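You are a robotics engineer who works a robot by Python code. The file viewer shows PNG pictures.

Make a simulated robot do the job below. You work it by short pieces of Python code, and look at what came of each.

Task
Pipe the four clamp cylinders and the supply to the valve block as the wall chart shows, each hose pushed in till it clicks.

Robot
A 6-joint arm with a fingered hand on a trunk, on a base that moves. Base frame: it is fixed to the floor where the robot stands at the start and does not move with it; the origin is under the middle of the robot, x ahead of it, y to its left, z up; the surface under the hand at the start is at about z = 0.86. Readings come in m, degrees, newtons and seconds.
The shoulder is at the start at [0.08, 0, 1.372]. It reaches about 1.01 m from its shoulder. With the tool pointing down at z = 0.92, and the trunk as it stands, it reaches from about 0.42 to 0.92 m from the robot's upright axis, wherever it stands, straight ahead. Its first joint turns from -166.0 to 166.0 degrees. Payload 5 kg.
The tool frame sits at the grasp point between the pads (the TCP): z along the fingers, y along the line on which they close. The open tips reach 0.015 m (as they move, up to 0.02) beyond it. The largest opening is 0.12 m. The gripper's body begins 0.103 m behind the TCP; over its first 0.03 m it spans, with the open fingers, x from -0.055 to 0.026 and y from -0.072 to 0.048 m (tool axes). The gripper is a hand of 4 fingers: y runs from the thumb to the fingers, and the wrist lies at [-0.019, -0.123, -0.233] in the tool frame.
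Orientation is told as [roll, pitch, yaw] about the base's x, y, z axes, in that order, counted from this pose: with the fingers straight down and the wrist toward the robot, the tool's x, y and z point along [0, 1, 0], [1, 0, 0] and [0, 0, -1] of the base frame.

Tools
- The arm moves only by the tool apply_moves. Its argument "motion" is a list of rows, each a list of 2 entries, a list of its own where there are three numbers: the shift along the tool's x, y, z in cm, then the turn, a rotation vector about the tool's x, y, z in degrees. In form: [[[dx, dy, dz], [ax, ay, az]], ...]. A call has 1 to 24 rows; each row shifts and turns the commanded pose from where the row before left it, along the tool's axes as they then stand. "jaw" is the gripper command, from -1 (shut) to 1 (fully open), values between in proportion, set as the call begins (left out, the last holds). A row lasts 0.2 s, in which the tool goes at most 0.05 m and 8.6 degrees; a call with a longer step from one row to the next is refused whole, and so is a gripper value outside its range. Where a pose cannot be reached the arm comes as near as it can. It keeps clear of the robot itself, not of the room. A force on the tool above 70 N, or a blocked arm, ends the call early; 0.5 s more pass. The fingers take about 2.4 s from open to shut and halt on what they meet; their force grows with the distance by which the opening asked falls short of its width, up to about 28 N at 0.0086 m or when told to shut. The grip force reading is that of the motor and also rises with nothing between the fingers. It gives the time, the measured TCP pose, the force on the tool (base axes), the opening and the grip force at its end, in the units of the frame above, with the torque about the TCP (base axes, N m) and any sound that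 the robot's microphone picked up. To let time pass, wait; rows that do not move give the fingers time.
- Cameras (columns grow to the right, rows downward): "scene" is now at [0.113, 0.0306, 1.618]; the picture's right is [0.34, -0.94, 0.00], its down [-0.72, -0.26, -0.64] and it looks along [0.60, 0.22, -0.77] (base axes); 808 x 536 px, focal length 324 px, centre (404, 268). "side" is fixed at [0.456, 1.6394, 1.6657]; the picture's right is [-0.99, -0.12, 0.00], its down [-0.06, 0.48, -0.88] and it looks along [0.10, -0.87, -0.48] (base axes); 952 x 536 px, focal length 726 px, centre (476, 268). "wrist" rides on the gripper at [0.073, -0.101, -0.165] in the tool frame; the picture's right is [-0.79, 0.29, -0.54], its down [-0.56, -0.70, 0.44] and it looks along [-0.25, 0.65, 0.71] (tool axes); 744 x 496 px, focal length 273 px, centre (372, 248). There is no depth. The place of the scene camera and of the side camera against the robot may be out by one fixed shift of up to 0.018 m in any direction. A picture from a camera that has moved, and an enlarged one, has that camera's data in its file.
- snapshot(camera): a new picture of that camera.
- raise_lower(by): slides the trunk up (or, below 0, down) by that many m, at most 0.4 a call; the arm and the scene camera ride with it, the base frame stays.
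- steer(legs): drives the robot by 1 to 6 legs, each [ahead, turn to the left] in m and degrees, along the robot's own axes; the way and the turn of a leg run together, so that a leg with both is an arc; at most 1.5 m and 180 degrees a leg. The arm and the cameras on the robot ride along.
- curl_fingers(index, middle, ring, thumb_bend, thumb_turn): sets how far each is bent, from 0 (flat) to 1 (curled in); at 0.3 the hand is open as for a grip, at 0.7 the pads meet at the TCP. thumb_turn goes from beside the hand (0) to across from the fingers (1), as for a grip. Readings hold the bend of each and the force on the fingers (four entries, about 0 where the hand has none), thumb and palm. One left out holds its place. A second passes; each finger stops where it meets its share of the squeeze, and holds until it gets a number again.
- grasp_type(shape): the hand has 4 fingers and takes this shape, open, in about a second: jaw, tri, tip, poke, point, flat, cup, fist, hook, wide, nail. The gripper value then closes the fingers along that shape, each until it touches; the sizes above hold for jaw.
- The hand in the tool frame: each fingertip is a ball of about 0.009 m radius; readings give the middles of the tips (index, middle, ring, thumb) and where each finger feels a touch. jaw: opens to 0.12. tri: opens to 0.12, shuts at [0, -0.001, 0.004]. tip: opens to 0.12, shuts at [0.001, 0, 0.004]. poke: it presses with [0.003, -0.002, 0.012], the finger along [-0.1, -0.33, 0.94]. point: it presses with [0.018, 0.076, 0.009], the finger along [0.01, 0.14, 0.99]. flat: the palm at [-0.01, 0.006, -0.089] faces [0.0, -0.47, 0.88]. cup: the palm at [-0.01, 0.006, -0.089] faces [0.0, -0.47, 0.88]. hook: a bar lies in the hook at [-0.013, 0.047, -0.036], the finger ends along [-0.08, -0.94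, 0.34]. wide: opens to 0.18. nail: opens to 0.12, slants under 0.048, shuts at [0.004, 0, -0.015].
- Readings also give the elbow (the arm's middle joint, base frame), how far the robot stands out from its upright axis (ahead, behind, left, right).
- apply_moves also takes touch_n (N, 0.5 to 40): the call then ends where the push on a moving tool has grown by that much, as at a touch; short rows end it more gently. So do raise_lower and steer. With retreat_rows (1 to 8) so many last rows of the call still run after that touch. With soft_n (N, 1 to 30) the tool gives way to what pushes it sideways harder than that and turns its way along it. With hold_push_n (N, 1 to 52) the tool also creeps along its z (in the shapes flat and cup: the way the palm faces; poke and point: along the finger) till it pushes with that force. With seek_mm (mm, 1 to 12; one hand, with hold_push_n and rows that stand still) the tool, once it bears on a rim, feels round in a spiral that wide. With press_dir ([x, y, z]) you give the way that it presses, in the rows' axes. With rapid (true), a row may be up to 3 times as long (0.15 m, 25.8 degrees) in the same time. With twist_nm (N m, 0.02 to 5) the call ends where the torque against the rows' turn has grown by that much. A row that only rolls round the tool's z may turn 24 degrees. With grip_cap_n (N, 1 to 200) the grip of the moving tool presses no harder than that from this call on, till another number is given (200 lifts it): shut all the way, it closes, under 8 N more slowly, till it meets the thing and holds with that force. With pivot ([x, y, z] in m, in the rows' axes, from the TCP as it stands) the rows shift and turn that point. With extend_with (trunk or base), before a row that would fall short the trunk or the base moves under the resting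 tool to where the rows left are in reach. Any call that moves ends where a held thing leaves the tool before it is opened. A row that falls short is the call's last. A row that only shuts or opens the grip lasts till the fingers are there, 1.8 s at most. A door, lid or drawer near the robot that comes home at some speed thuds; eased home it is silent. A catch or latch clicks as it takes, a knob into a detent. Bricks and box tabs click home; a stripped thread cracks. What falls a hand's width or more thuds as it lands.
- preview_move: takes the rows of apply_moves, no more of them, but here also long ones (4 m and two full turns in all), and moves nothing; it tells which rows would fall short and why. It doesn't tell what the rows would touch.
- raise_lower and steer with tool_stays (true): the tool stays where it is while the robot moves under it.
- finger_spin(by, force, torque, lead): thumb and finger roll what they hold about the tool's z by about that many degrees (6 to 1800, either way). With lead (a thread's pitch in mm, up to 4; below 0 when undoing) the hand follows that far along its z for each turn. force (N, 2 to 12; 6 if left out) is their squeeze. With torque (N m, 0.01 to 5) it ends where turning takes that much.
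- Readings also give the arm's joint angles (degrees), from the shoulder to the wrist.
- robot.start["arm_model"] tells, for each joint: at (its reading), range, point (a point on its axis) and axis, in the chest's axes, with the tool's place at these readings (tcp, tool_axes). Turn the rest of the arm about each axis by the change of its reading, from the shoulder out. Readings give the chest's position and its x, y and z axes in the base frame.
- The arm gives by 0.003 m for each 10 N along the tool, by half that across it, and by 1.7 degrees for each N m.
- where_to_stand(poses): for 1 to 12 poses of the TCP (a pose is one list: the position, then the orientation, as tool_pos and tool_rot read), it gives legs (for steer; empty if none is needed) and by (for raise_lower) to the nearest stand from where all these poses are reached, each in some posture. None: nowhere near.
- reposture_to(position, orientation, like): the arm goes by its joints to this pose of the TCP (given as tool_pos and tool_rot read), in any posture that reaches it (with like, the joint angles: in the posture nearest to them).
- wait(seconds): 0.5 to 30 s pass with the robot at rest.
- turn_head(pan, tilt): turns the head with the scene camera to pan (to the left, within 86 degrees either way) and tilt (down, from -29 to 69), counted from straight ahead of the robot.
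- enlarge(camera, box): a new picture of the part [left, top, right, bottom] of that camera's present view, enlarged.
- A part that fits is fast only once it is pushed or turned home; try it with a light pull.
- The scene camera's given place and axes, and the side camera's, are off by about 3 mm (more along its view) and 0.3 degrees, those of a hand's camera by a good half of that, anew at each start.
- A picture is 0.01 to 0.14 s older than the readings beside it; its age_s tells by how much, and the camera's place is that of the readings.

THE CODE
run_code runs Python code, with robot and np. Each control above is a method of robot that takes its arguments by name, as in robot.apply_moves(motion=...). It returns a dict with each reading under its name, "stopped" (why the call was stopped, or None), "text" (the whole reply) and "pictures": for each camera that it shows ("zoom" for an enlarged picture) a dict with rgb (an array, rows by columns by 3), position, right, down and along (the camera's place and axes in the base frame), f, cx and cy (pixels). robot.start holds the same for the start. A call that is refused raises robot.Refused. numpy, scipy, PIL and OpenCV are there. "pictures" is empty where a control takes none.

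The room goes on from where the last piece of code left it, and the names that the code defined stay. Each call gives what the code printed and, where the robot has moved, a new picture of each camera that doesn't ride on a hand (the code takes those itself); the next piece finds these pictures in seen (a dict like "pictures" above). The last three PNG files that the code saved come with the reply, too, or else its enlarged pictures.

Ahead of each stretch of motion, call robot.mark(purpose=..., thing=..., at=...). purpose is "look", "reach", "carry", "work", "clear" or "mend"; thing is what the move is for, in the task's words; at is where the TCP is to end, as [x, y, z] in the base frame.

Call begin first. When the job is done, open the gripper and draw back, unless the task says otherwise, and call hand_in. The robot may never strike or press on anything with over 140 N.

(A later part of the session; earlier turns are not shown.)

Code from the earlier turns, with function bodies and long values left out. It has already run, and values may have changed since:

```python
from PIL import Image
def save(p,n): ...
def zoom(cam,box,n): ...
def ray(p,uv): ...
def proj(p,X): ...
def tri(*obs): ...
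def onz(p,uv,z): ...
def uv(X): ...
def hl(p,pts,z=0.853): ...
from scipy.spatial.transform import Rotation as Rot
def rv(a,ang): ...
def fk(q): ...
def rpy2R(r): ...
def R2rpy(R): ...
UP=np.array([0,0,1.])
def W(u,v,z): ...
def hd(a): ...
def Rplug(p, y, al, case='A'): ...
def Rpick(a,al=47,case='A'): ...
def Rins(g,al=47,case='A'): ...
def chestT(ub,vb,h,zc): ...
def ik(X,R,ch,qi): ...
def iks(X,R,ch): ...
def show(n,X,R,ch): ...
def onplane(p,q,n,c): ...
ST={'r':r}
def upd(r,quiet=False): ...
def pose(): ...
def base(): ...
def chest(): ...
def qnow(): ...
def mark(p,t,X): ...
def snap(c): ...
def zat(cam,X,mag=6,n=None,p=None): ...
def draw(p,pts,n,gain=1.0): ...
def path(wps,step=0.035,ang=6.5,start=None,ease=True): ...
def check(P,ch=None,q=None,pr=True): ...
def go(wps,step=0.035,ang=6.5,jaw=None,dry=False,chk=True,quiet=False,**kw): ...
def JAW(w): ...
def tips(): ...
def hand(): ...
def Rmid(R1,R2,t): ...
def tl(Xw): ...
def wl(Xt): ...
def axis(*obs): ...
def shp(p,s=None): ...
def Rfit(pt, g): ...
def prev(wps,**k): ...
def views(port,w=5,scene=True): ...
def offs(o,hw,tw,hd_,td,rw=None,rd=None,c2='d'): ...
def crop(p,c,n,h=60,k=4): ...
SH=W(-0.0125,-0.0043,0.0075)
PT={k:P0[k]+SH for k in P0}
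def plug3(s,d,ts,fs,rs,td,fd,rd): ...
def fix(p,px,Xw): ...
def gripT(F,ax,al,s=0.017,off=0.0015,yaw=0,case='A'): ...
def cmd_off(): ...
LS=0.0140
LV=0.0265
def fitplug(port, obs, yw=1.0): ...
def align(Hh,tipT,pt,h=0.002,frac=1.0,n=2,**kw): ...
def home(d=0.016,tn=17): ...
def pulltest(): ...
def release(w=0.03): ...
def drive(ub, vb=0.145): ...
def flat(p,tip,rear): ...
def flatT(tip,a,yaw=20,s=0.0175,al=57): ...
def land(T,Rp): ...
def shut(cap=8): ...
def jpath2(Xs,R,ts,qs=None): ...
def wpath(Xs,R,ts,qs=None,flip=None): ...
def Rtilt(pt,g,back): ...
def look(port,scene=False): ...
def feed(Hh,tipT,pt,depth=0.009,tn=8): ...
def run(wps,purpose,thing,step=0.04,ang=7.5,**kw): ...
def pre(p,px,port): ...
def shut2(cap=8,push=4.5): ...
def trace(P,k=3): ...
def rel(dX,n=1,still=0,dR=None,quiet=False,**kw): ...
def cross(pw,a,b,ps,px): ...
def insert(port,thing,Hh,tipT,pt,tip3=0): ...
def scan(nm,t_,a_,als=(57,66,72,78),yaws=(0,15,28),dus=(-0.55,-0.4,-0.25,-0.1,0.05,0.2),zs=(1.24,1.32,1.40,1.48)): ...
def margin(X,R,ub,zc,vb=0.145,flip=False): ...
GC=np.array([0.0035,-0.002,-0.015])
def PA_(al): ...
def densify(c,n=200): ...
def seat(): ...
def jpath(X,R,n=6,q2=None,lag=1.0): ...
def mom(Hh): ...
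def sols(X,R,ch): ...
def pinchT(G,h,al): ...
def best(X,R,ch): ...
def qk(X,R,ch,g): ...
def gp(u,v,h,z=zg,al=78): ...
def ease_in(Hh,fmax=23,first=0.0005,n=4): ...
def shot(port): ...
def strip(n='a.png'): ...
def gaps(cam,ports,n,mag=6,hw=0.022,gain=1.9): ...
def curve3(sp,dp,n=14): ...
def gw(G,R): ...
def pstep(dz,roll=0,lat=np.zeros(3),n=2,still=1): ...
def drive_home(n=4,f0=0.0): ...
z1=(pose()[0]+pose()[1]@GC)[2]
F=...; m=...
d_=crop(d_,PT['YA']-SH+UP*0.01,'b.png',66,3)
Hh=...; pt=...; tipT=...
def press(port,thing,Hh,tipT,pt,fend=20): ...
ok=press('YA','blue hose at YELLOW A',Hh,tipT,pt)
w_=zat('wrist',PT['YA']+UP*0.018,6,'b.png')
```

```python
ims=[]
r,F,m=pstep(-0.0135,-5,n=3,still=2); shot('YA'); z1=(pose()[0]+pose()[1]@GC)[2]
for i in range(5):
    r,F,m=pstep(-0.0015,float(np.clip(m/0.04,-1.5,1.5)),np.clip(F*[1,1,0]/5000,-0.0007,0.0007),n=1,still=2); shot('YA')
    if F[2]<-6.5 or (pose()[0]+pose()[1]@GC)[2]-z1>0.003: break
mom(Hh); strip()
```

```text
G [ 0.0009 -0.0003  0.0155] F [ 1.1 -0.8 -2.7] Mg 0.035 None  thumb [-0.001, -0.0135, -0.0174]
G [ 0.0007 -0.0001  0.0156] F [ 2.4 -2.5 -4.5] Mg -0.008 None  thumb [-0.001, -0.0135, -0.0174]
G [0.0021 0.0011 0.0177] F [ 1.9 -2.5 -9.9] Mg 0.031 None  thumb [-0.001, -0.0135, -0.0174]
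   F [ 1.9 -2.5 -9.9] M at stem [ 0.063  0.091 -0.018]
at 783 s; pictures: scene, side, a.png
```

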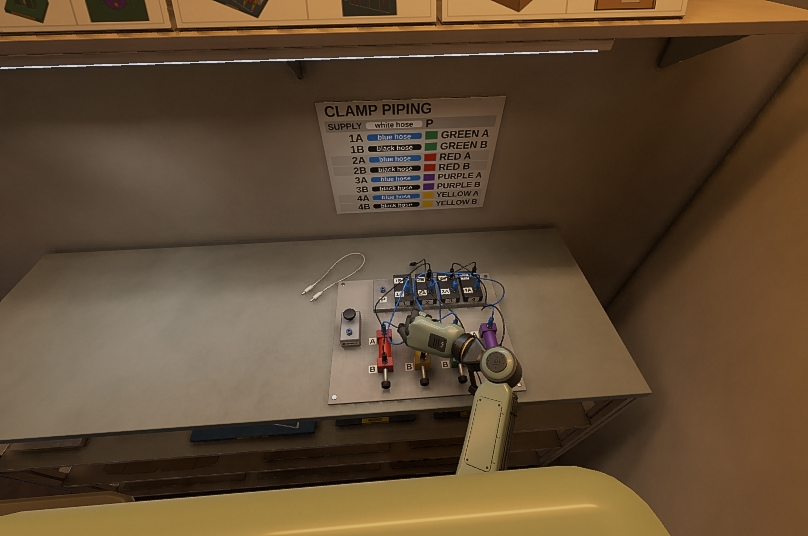

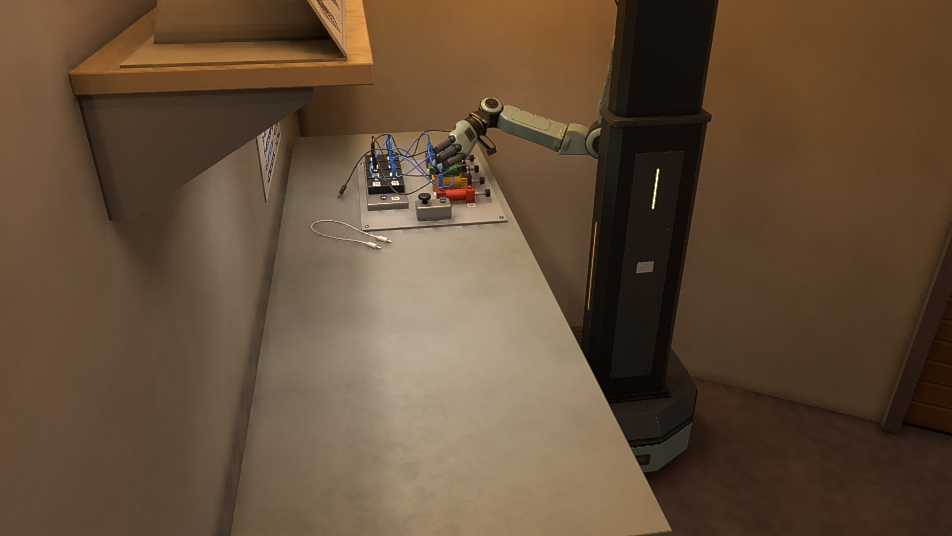

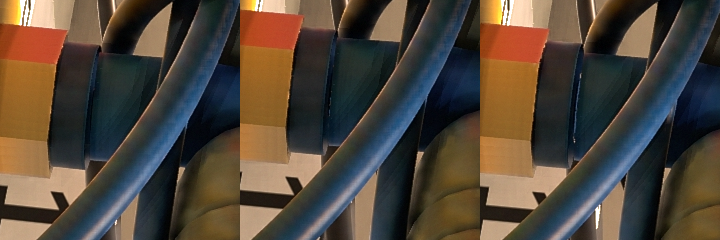

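```python
X,R=pose(); G=X+R@GC; Ry=Rfit(PA_(58),88)
mark('clear','blue hose at YELLOW A',G+W(0,-0.012,0.10)-Ry@GC)
release(0.024); X,R=pose(); G=X+R@GC
go([gw(G+W(0,-0.004,0.03),Rmid(R,Ry,0.5)),gw(G+W(0.01,-0.015,0.115),Ry)],step=0.03)
s_=zat('scene',W(0.60,0.70,0.95)-SH,6,'a.png'); d_=zat('side',W(0.55,0.70,0.96)-SH,6,'b.png'); w_=zat('wrist',W(0.56,0.68,0.94),1.6,'c.png')
```

```text
opened 0.0199 [-1.4, -0.1, 2.5] 783.2
rows 6 maxerr 0.0000 maxstep [1. 1. 5. 5. 4. 4.] qmin [ -68.    2.  103.   53.  -87. -128.] qmax [ -66.    7.  123.   67.  -73. -112.] end [ -68.    7.  123.   53.  -87. -112.] elbow min z 0.99 end elbow [0.48 0.23 1.  ]
t 785.0 uv [0.4693 0.682  1.0432] F [0.1, 0.1, 0.6] T [0.0, 0.01, -0.03] open 0.0247 grip 0.1 ff [0.0, 0.1, 0.0, 0.0, 0.0, 0.1] q [-68.0, 6.8, 0.0, 123.4, 52.6, -87.0, -111.5] base [0.368 0.148 0.231 1.395] STOP: None []
at 785 s; pictures: scene, side, a.png, b.png, c.png
```

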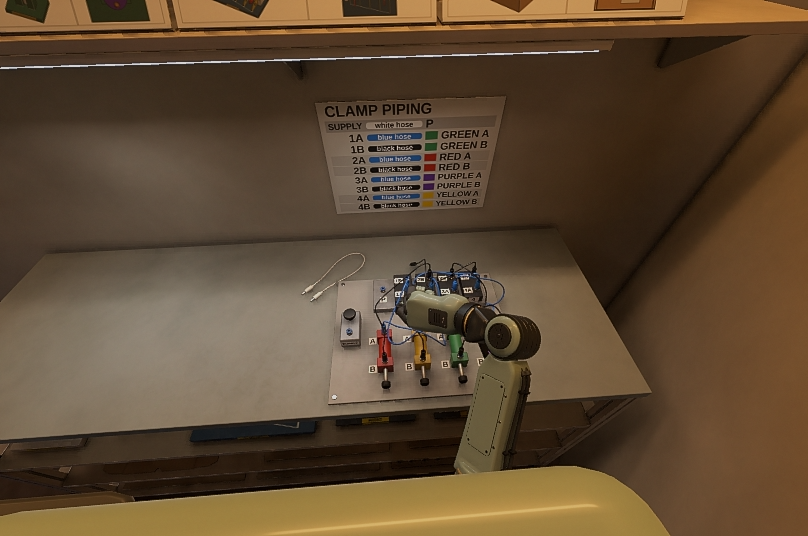

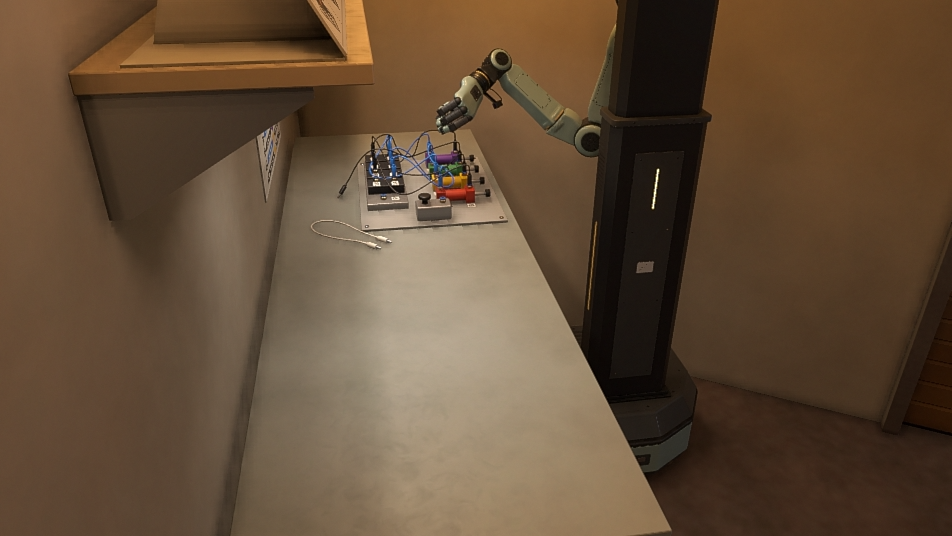

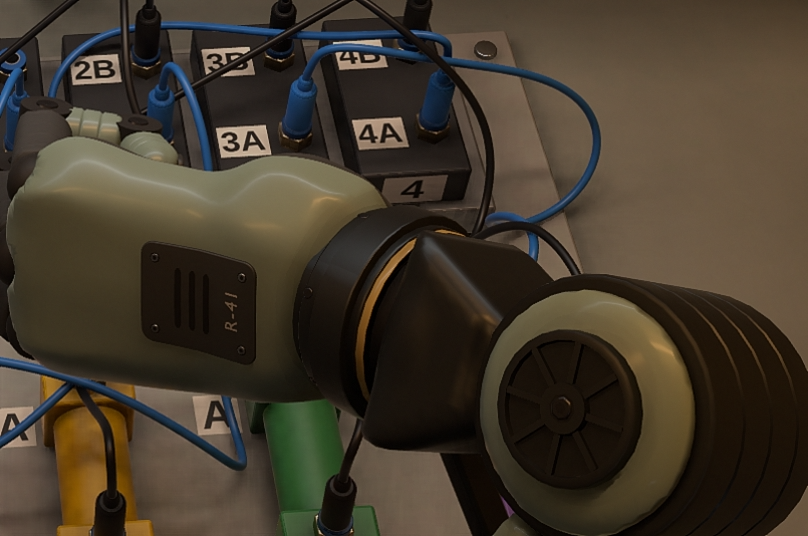

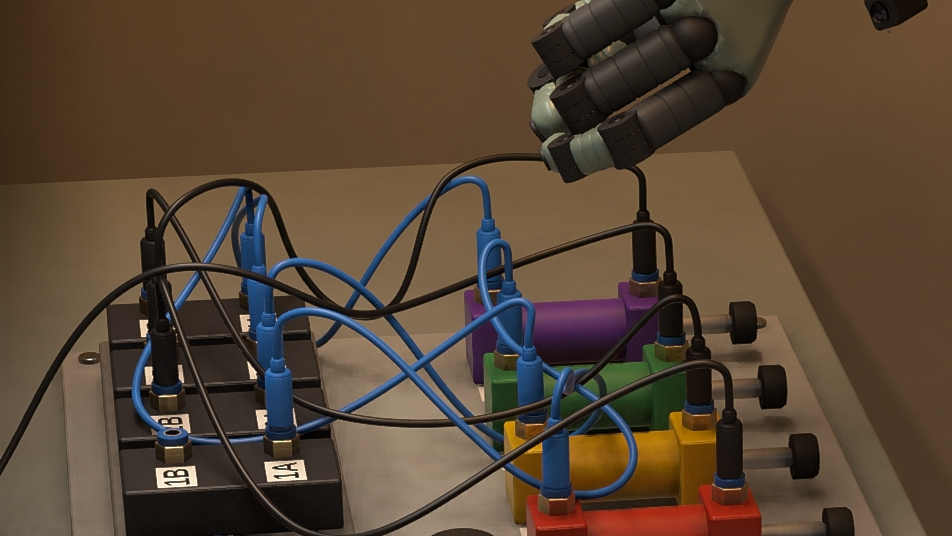

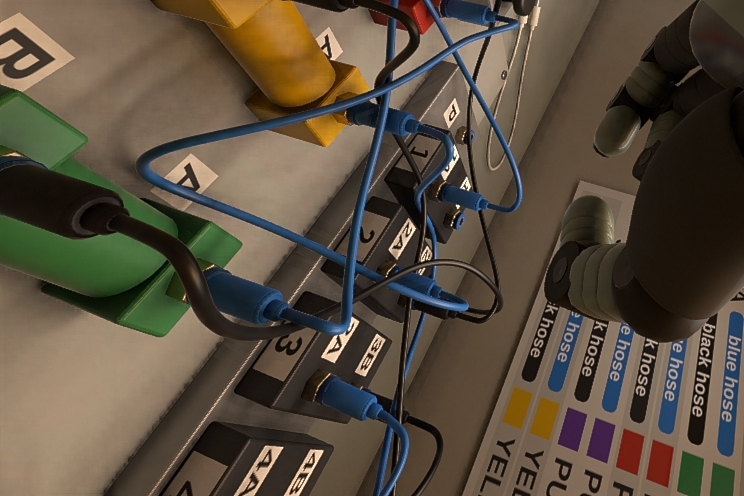

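```python
NM={'RA':'blue hose at RED A','GA':'blue hose at GREEN A','PA':'blue hose at PURPLE A','RB':'black hose at RED B','YB':'black hose at YELLOW B','PB':'black hose at PURPLE B'}
for k in '1234': NM[k+'A']='blue hose at %sA'%k; NM[k+'B']='black hose at %sB'%k
def bright(p,n,g=1.7): Image.fromarray(np.clip(p['rgb']*g,0,255).astype(np.uint8)).save(n)
def approach(port,g,al,wo=0.024,off=(0,0),via=(),h=0.020,top=0.065,d=W(-0.0015,-0.001,0)):
    global Hh,Rt
    Rt=Rfit(PA_(al),g); Hh=PT[port]+d; G=Hh+UP*h; o=W(off[0],off[1],0)
    run(list(via)+[gw(G+o+UP*top,Rt),gw(G+o+UP*0.03,Rt)],'reach',NM[port],jaw=JAW(wo),step=0.035,quiet=True) if False else None
    wps=list(via)+[gw(G+o+UP*top,Rt),gw(G+o+UP*0.03,Rt)]
    P=go(wps+[gw(G,Rt)],dry=True); e,Q=check(P,pr=False)
    if e>0.004: raise RuntimeError('unreachable')
    mark('reach',NM[port],G-Rt@GC)
    go(wps,step=0.035,jaw=JAW(wo),chk=False,quiet=True)
    go(([gw(G+o+UP*0.004,Rt)] if np.any(o) else [])+[gw(G,Rt)],step=0.012,touch_n=7,chk=False)
    return peek(port)
def peek(port):
    X,R=pose(); print('G-hole',uv(X+R@GC-Hh).round(4)); mom(Hh)
    w=zat('wrist',PT[port]+UP*0.018,5); bright(w,'a.png'); d=zat('side',PT[port]-SH+UP*0.02,6,'b.png'); return w
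w_=approach('GA',88,58,0.044,(0.005,0))
```

```text
rows 7 maxerr 0.0000 maxstep [4. 2. 5. 3. 3. 4.] qmin [ -68.    7.  102.   53.  -89. -134.] qmax [ -58.   11.  123.   60.  -82. -112.] end [ -58.    7.  102.   60.  -82. -134.] elbow min z 1.00 end elbow [0.49 0.22 1.  ]
t 788.2 uv [0.5538 0.6982 0.9343] F [-0.4, -0.3, 0.3] T [-0.03, 0.01, 0.02] open 0.0437 grip 0.0 ff [0.0, 0.0, 0.1, 0.0, 0.0, 0.1] q [-58.2, 7.1, 0.0, 102.5, 60.0, -82.3, -133.8] base [0.368 0.148 0.231 1.395] STOP: None []
G-hole [0.0004 0.0004 0.0205]
   F [ 0.2 -0.5  0.3] M at stem [-0.004 -0.022  0.018]
at 788 s; pictures: scene, side, a.png, b.png
```

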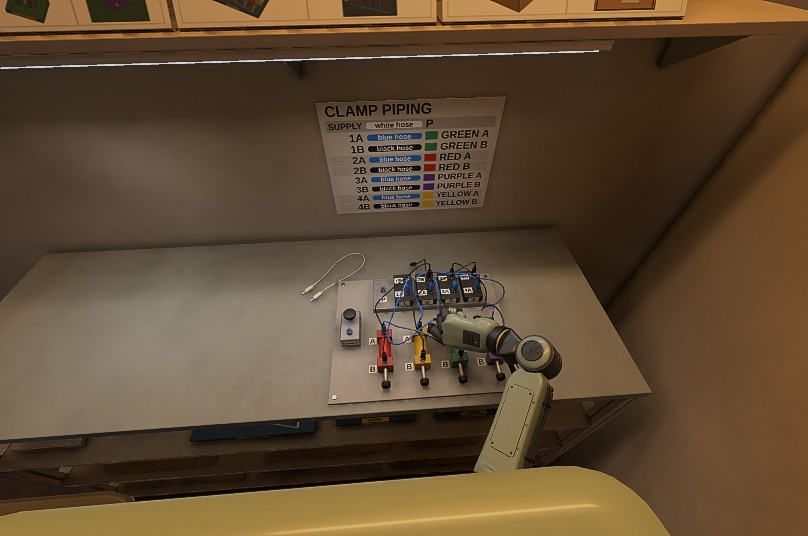

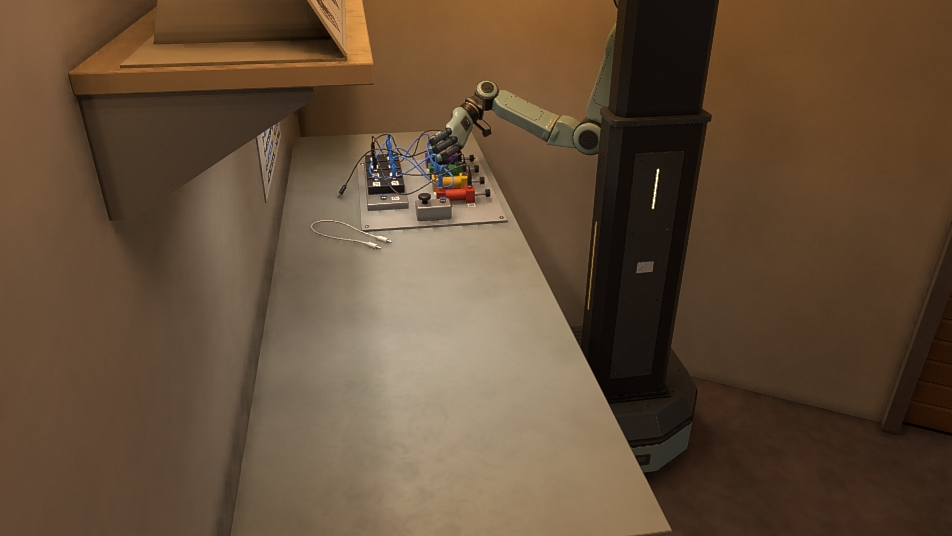

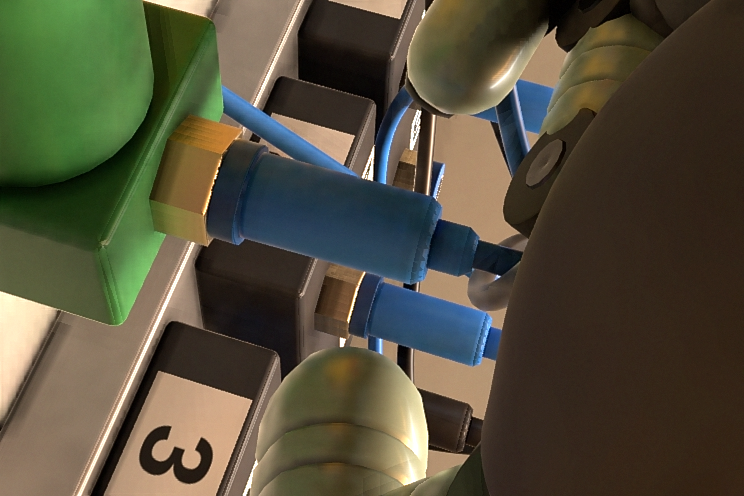

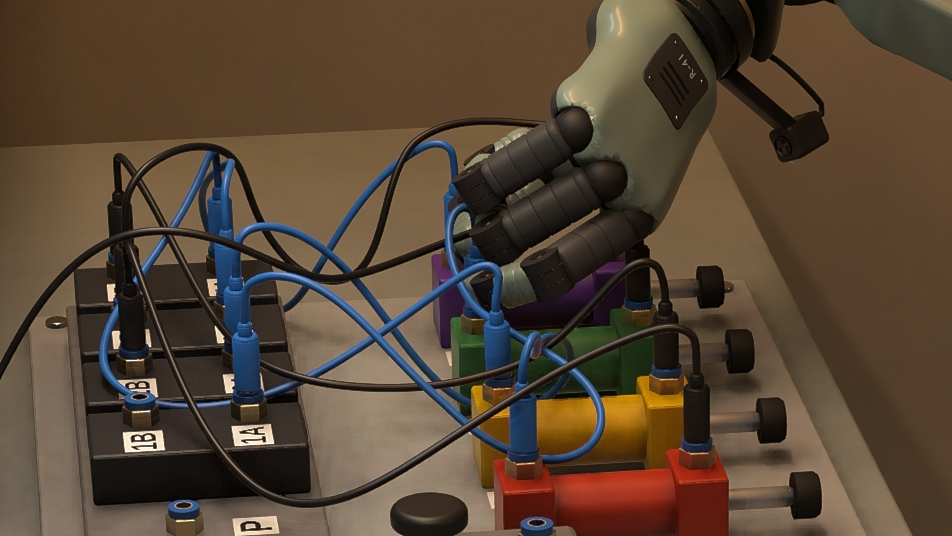

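```python
def gz(): X,R=pose(); return (X+R@GC)[2]
def tug(port,goal=6.0):
    global ims
    mark('work',NM[port],pose()[0]+UP*0.002); ims=[]
    r=rel([0,0,0],1,jaw=-1.0,quiet=True); hand(); F,M=mom(Hh); shot(port); z1=gz(); f0=max(F[2],0)*0
    if r['opening']<0.002: print('BAD GRIP'); strip('c.png'); return None
    m=0
    for i in range(4):
        dz=float(np.clip((goal+1+F[2])/2000,0.0012,0.004))
        r,F,m=pstep(-dz,float(np.clip(m/0.04,-1.5,1.5)),np.clip(F*[1,1,0]/4000,-0.001,0.001),n=1,still=2); shot(port)
        if F[2]<-goal or gz()-z1>0.003: break
    mom(Hh); print('rise %.4f'%(gz()-z1)); strip('c.png'); return F[2]<-goal
print(tug('GA'))
```

```text
tips [0.0064, 0.0076, -0.0152] [0.0031, -0.016, -0.0168] touch [[0.0048, 0.0036, -0.015], None, None, [0.0037, -0.0089, -0.0169]] bend [0.75, 0.96, 0.98, 0.48, 1.0]
   F [-1.5  0.8 -0.8] M at stem [-0.007  0.036 -0.008]
G [-0.0003  0.0013  0.0221] F [-0.  -0.1 -7.7] Mg 0.057 None  thumb [0.0031, -0.016, -0.0168]
   F [-0.  -0.1 -7.7] M at stem [ 0.044  0.052 -0.019]
rise 0.0017
True
at 791 s; pictures: scene, side, c.png
```

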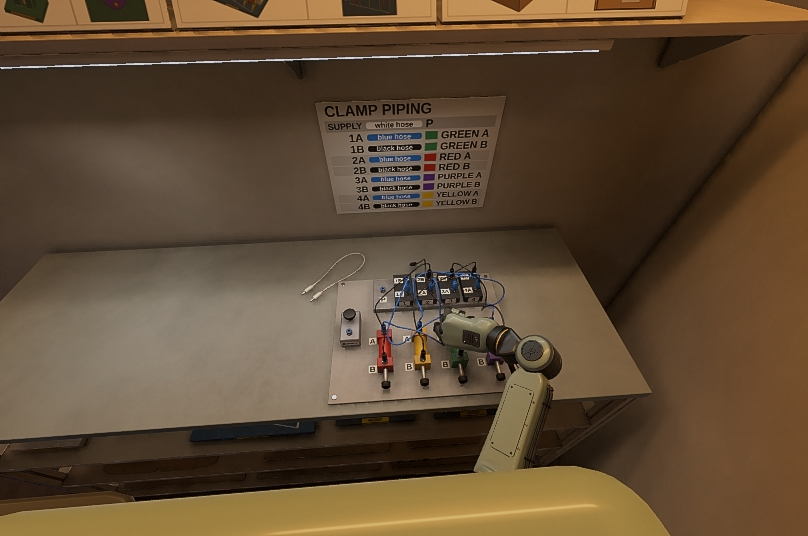

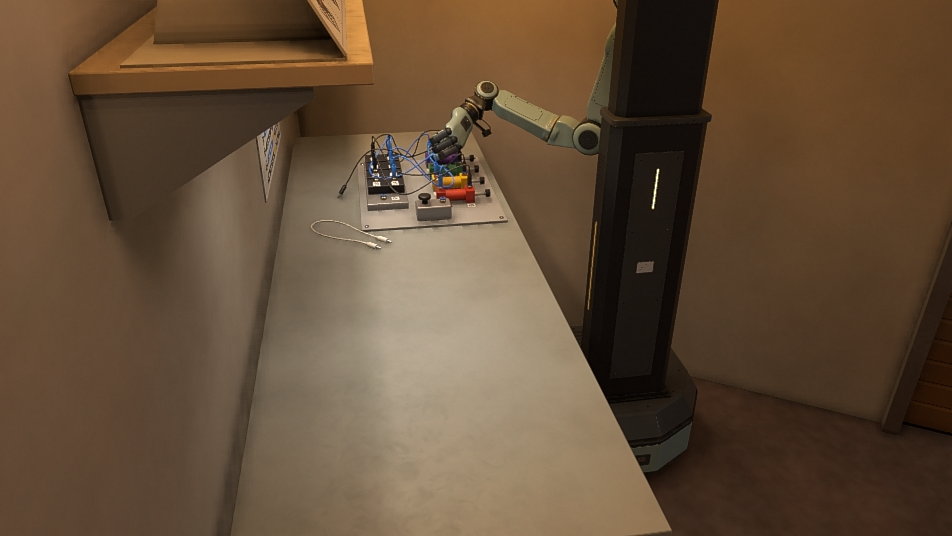

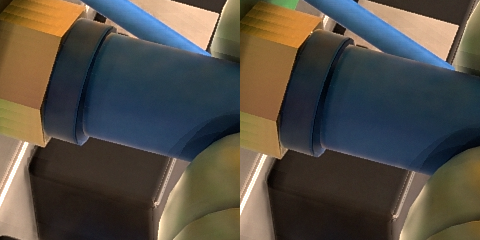

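```python
def leave(port,wo,off=(0,0),h=0.07):
    X,R=pose(); mark('clear',NM[port],X+UP*h); release(wo); X,R=pose(); G=X+R@GC
    return [gw(G+W(off[0],off[1],0.008),R),gw(G+W(off[0],off[1],h),R)]
via=leave('GA',0.044,(0.004,0))
w_=approach('PA',84,58,0.044,(0.004,0),via=via,top=0.07)
```

```text
opened 0.0464 [0.4, -0.4, 0.8] 793.0
rows 9 maxerr 0.0000 maxstep [5. 3. 4. 2. 3. 5.] qmin [ -58.    7.   95.   59.  -91. -137.] qmax [ -49.   16.  111.   62.  -82. -124.] end [ -49.   13.   95.   62.  -86. -137.] elbow min z 1.00 end elbow [0.53 0.24 1.01]
t 797.0 uv [0.6478 0.6985 0.9336] F [-0.6, -0.1, 0.4] T [0.01, 0.01, 0.01] open 0.0443 grip 0.1 ff [0.1, 0.0, 0.0, 0.0, 0.0, 0.0] q [-49.2, 13.2, 0.0, 94.6, 61.7, -85.9, -137.4] base [0.368 0.148 0.231 1.395] STOP: None []
G-hole [0.0001 0.0003 0.0196]
   F [-0.1 -0.6  0.4] M at stem [0.01  0.011 0.011]
at 797 s; pictures: scene, side, a.png, b.png
```

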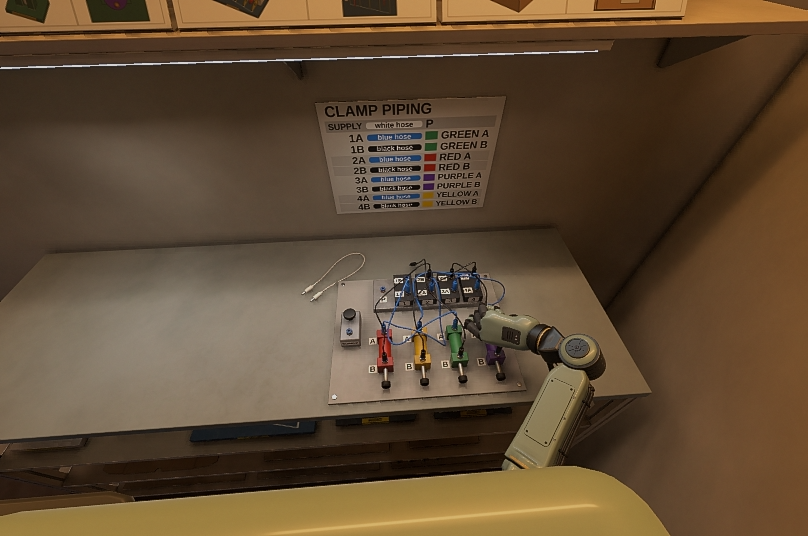

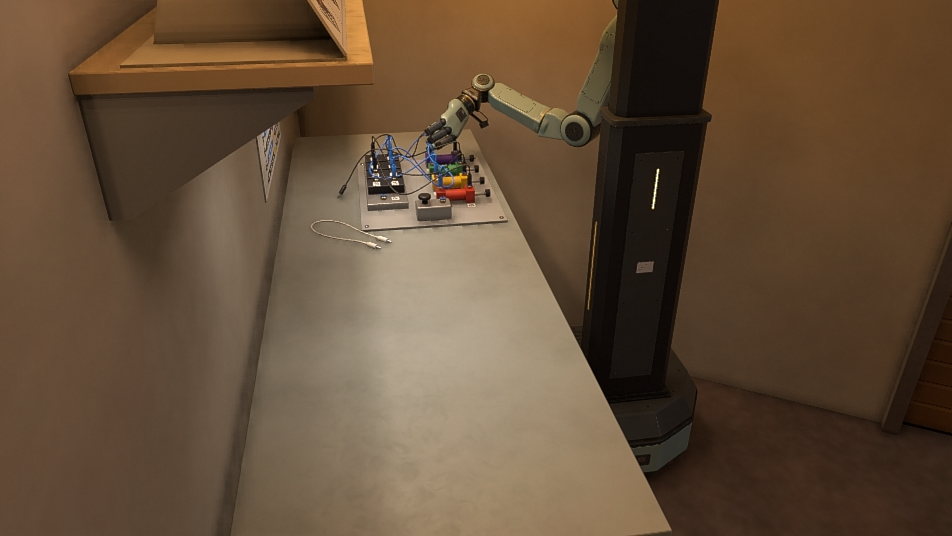

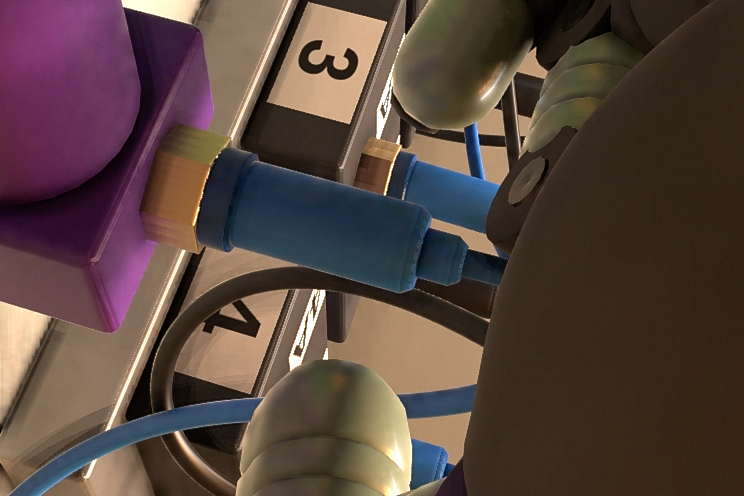

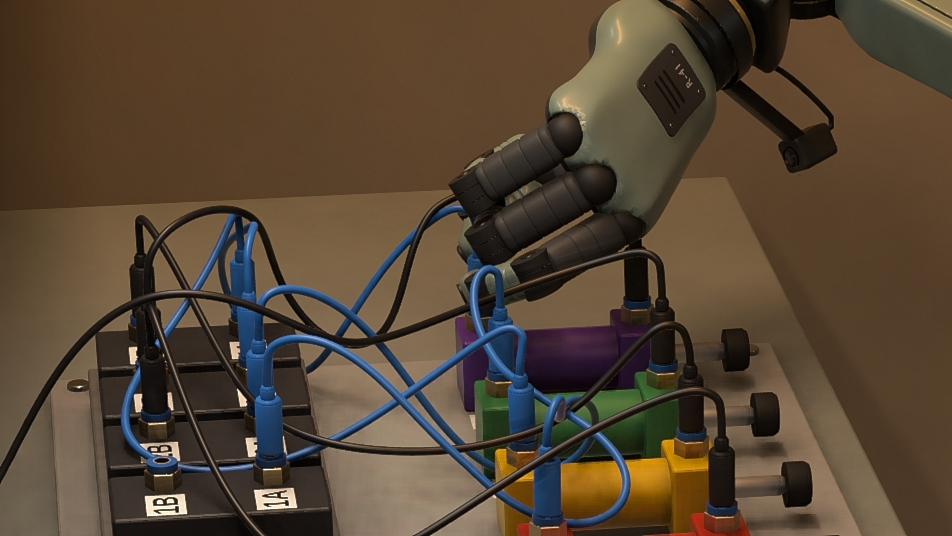

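```python
print(tug('PA'))
```

```text
tips [0.0059, 0.0089, -0.0149] [0.0033, -0.0151, -0.0173] touch [[0.0059, 0.0024, -0.016], None, None, [0.0018, -0.0086, -0.0163]] bend [0.75, 0.97, 0.99, 0.48, 1.0]
   F [-0.3  0.9  0.5] M at stem [ 0.005  0.044 -0.017]
G [-0.0002  0.0005  0.0204] F [ 0.4 -0.8 -9.1] Mg -0.008 None  thumb [0.0033, -0.0151, -0.0173]
   F [ 0.4 -0.8 -9.1] M at stem [ 0.033 -0.002 -0.015]
rise 0.0017
True
at 800 s; pictures: scene, side, c.png
```

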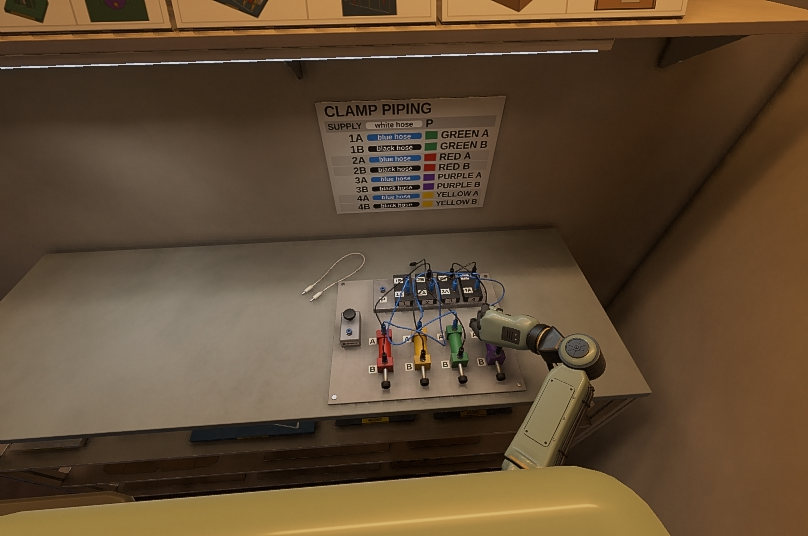

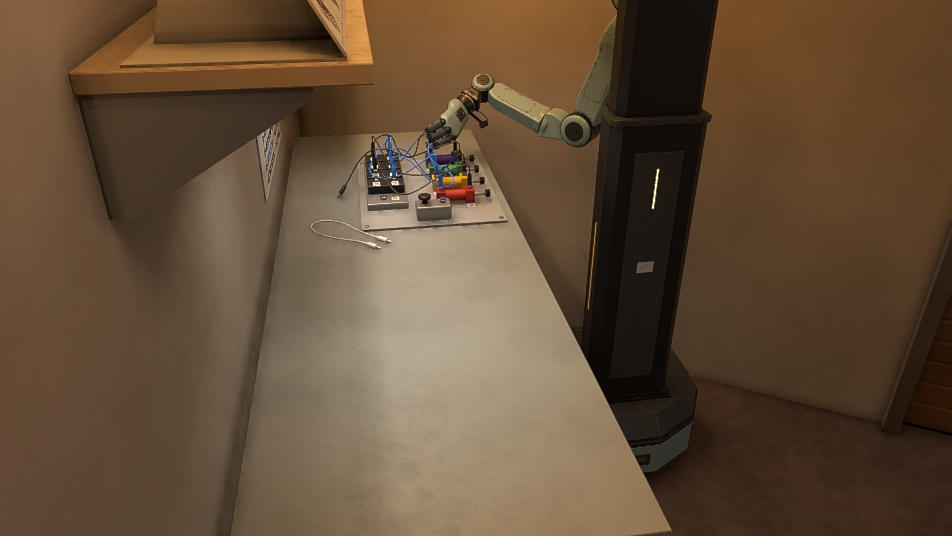

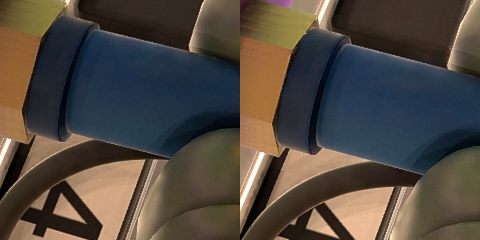

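```python
via=leave('PA',0.04,(0.003,0),0.062)
w_=approach('PB',84,62,0.03,(0,-0.008),via=via,top=0.055)
X,R=pose()
if np.linalg.norm(ST['r']['ft_force'])<2.5 and np.linalg.norm(X+R@GC-Hh-UP*0.02)<0.002: print(tug('PB'))
```

```text
opened 0.0429 [-0.1, -0.2, -0.4] 801.7
rows 8 maxerr 0.0000 maxstep [5. 5. 5. 3. 3. 4.] qmin [ -49.    4.   94.   62.  -95. -143.] qmax [ -40.   15.  112.   68.  -86. -129.] end [ -41.    4.  104.   67.  -91. -143.] elbow min z 0.99 end elbow [0.5  0.19 0.99]
t 805.7 uv [0.6505 0.6192 0.9331] F [0.4, 0.4, -0.4] T [0.0, -0.02, 0.01] open 0.0309 grip 0.1 ff [0.1, 0.0, 0.0, 0.1, 0.1, 0.0] q [-40.9, 3.8, 0.0, 104.1, 67.0, -90.7, -143.4] base [0.368 0.148 0.231 1.395] STOP: None []
G-hole [0.0019 0.0008 0.0188]
   F [-0.3  0.5 -0.4] M at stem [ 0.003 -0.01   0.015]
at 806 s; pictures: scene, side, a.png, b.png
```

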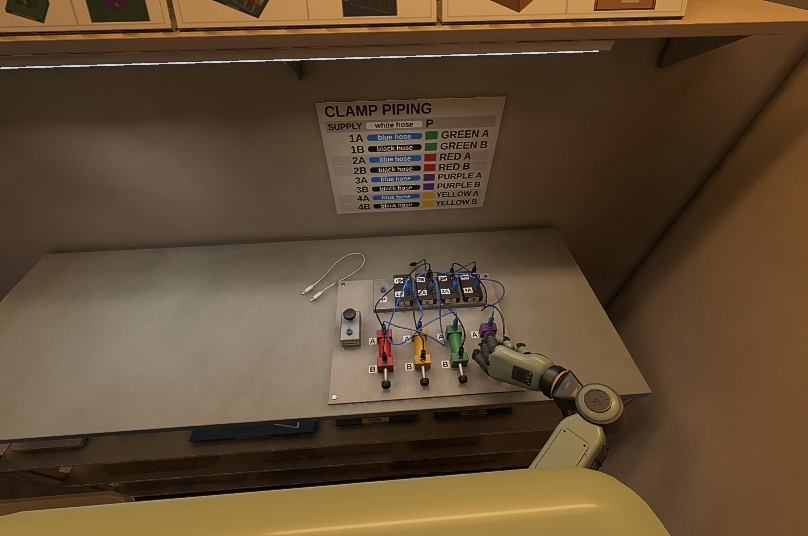

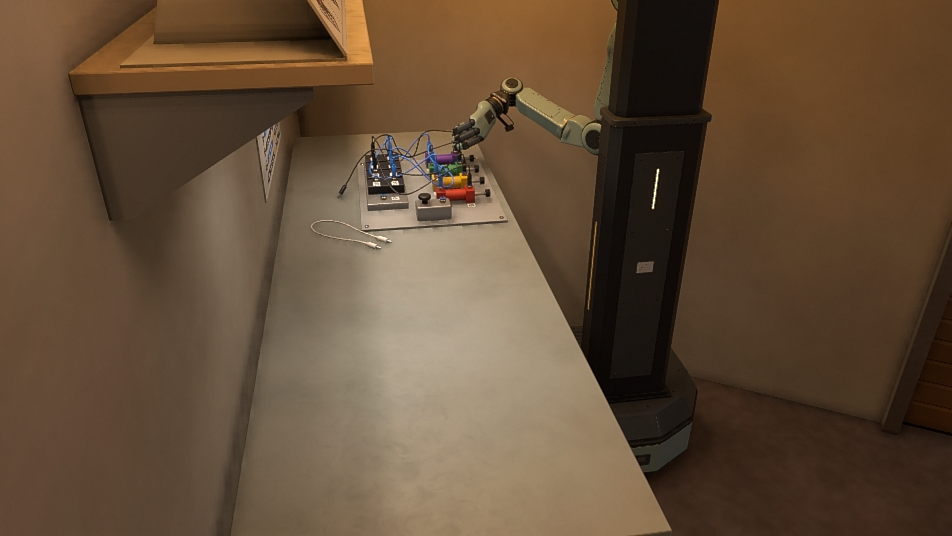

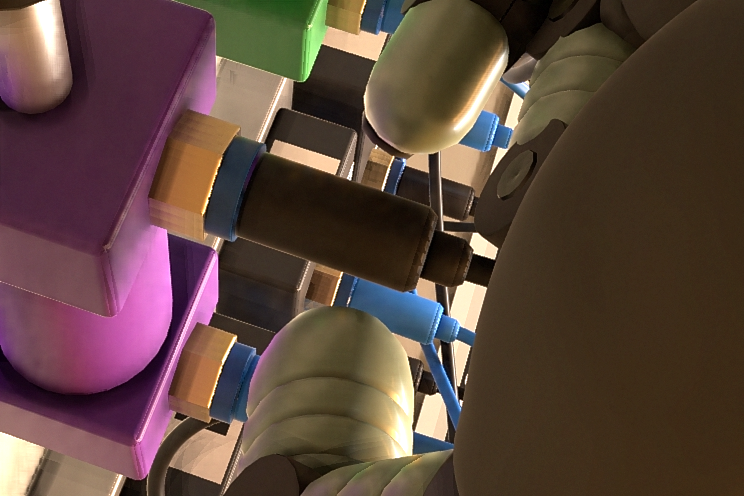

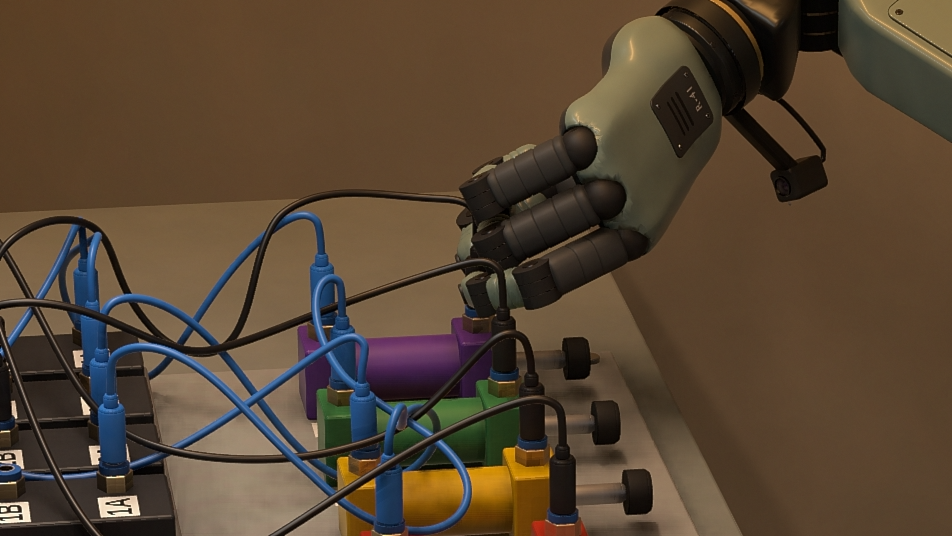

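```python
def prev_ok(wps):
    P=go(wps,dry=True,chk=False); k=int(np.ceil((len(P)-1)/24)); idx=sorted(set(list(range(0,len(P)-1,k))+[len(P)-1]))[:25]
    t=robot.preview_move(motion=[[(P[i][1].T@(P[j][0]-P[i][0])*100).round(3).tolist(),Rot.from_matrix(P[i][1].T@P[j][1]).as_rotvec(degrees=True).round(3).tolist()] for i,j in zip(idx[:-1],idx[1:])])['text']
    if not t.startswith('every row'): print(t[:400])
    return t.startswith('every row')
ok=tug('PB'); print(ok)
R1=Rfit(PA_(62),95); R2=Rfit(PA_(62),100)
print(prev_ok([gw(W(0.64,0.575,0.99),Rt),gw(W(0.47,0.575,0.99),R1),gw(PT['YB']+UP*0.02,R1),gw(W(0.46,0.58,0.99),R1),gw(W(0.37,0.58,0.99),R2),gw(PT['RB']+UP*0.02,R2)]))
```

```text
tips [0.0043, 0.01, -0.0152] [0.0033, -0.0157, -0.0178] touch [[0.0058, 0.0047, -0.0154], None, None, [0.0032, -0.0082, -0.0173]] bend [0.75, 0.97, 0.98, 0.48, 1.0]
   F [-0.4  0.2 -0.1] M at stem [-0.001  0.044 -0.004]
G [0.0001 0.0005 0.0201] F [ -0.5  -0.3 -10. ] Mg 0.051 None  thumb [0.0044, -0.0145, -0.017]
   F [ -0.5  -0.3 -10. ] M at stem [ 0.041  0.036 -0.022]
rise 0.0013
True
True
at 809 s; pictures: scene, side, c.png
```

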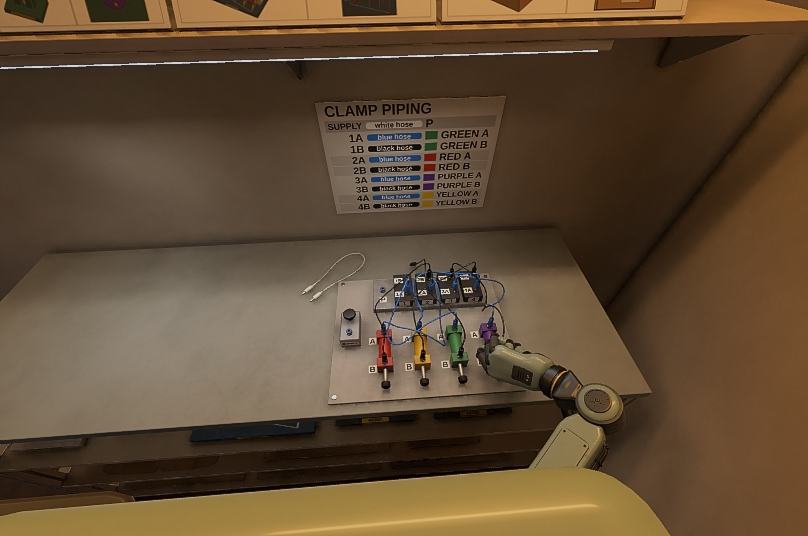

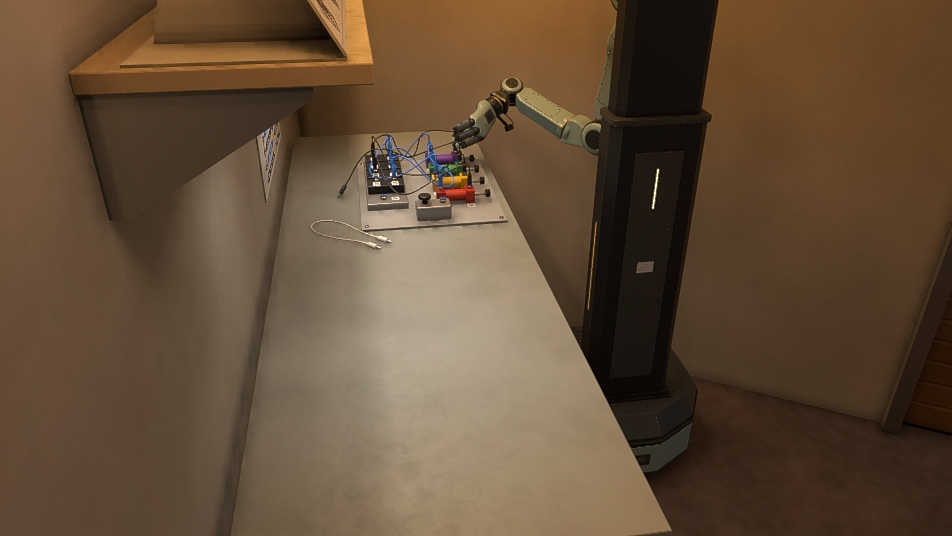

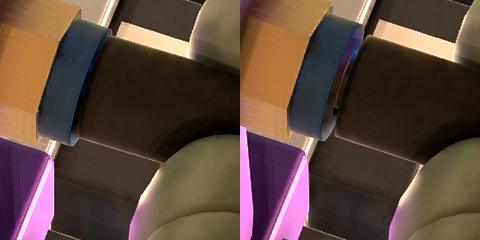

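```python
r,F,m=pstep(0.0042,0,n=1,still=1); shot('PB'); strip('c.png')
```

```text
G [-0.0015 -0.0004  0.0204] F [-0.7  1.7  1.5] Mg 0.071 None  thumb [0.003, -0.015, -0.0172]
at 809 s; pictures: scene, side, c.png
```

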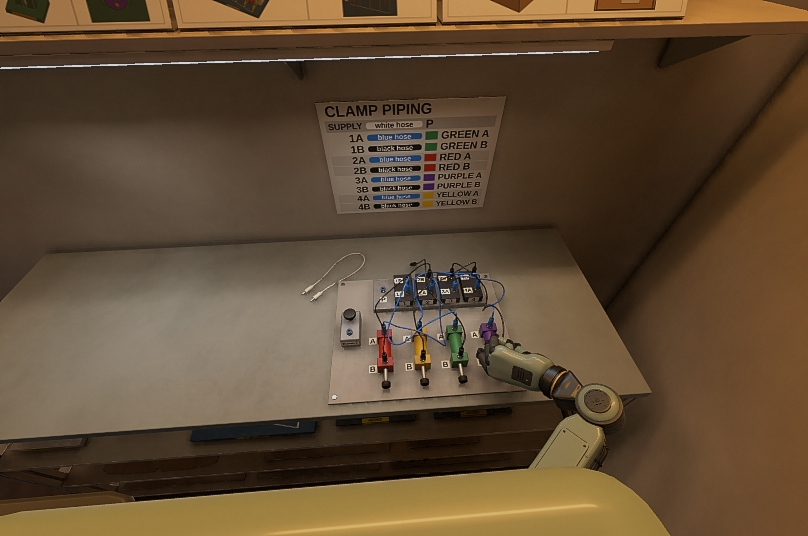

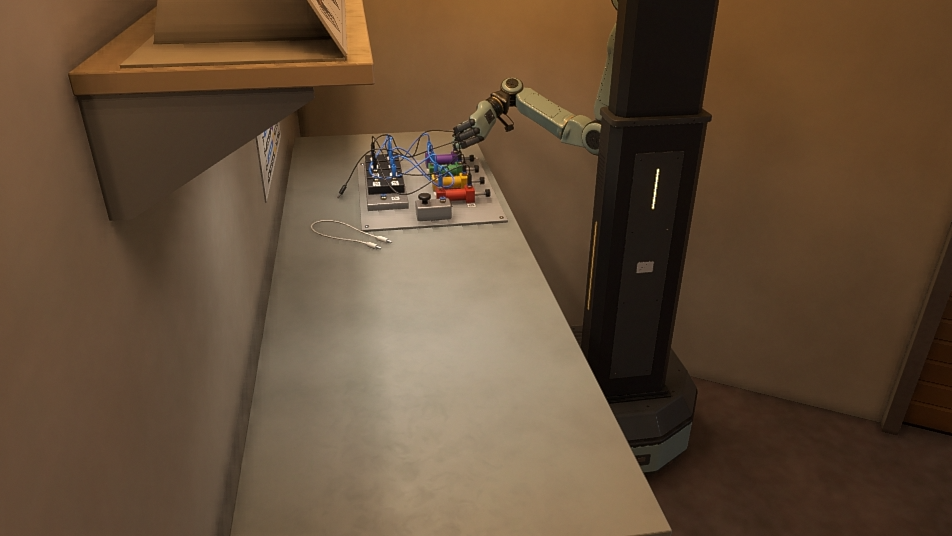

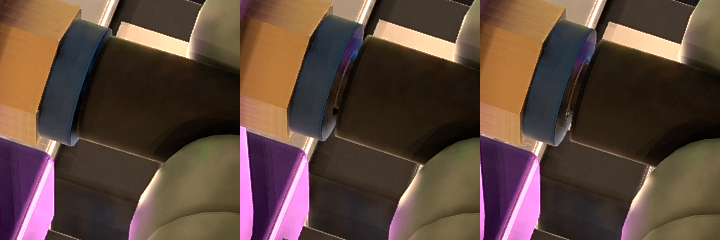

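```python
mark('work',NM['PB'],pose()[0]-UP*0.002)
r,F,m=pstep(0.007,3,n=2,still=1); shot('PB')
if F[2]<14: r,F,m=pstep(0.002,1,n=1,still=1); shot('PB')
r,F,m=pstep(-F[2]/2400,-3,n=2,still=0); shot('PB'); strip('c.png')
def tug(port,goal=5.3):
    global ims
    mark('work',NM[port],pose()[0]+UP*0.002); ims=[]
    r=rel([0,0,0],1,jaw=-1.0,quiet=True); hand(); F,M=mom(Hh); shot(port); z1=gz()
    if r['opening']<0.002: print('BAD GRIP'); strip('c.png'); return None
    m=0
    for i in range(4):
        dz=float(np.clip((goal+1+F[2])/2700,0.0009,0.003))
        r,F,m=pstep(-dz,0,np.clip(F*[1,1,0]/4000,-0.001,0.001),n=1,still=2); shot(port)
        if F[2]<-goal or gz()-z1>0.003: break
    mom(Hh); print('rise %.4f'%(gz()-z1)); strip('c.png'); return F[2]<-goal
def release(w=0.03):
    F=ST['r']['ft_force'][2]
    rel(UP*F/2400,1,jaw=JAW(w),quiet=True)
    for i in range(3):
        if ST['r']['opening']>w-0.007: break
        rel([0,0,0],1,jaw=JAW(w),quiet=True)
    print('opened',ST['r']['opening'],ST['r']['ft_force'],ST['r']['time_s'])
X,R=pose(); mark('clear',NM['PB'],X+W(0,-0.04,0.025)); release(0.028); X,R=pose(); G=X+R@GC
via=[gw(G+W(0,-0.018,0.006),R),gw(G+W(-0.01,-0.04,0.03),R),gw(W(0.56,0.562,0.985),Rmid(R,R1,0.5))]
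w_=approach('YB',95,62,0.028,(0,-0.022),via=via,top=0.04)
```

```text
G [-0.0009 -0.0009  0.0173] F [-0.1  1.6 11.8] Mg 0.080 None  thumb [0.0018, -0.0138, -0.0178]
G [-0.0013 -0.0001  0.0158] F [-1.1  0.8 14.4] Mg 0.077 None  thumb [-0.0004, -0.014, -0.0188]
G [-0.     -0.0006  0.0169] F [-2.5 -0.1  2.7] Mg 0.067 None  thumb [0.0025, -0.0142, -0.0179]
opened 0.0292 [0.0, 0.0, 0.3] 813.1
rows 11 maxerr 0.0000 maxstep [6. 2. 5. 2. 4. 3.] qmin [ -62.   -9.  104.   64.  -98. -143.] qmax [ -37.    4.  125.   70.  -83. -132.] end [ -62.   -7.  116.   64.  -83. -138.] elbow min z 0.99 end elbow [0.44 0.14 0.99]
t 817.9 uv [0.4588 0.6182 0.9305] F [0.5, 0.2, 0.4] T [-0.02, -0.02, -0.03] open 0.0291 grip 0.1 ff [0.0, 0.1, 0.0, 0.0, 0.0, 0.1] q [-62.1, -6.8, 0.0, 115.3, 63.7, -82.7, -138.8] base [0.368 0.148 0.231 1.395] STOP: None []
G-hole [0.0001 0.0004 0.0167]
   F [-0.1  0.5  0.4] M at stem [ 0.011 -0.024 -0.031]
at 818 s; pictures: scene, side, c.png, a.png, b.png
```

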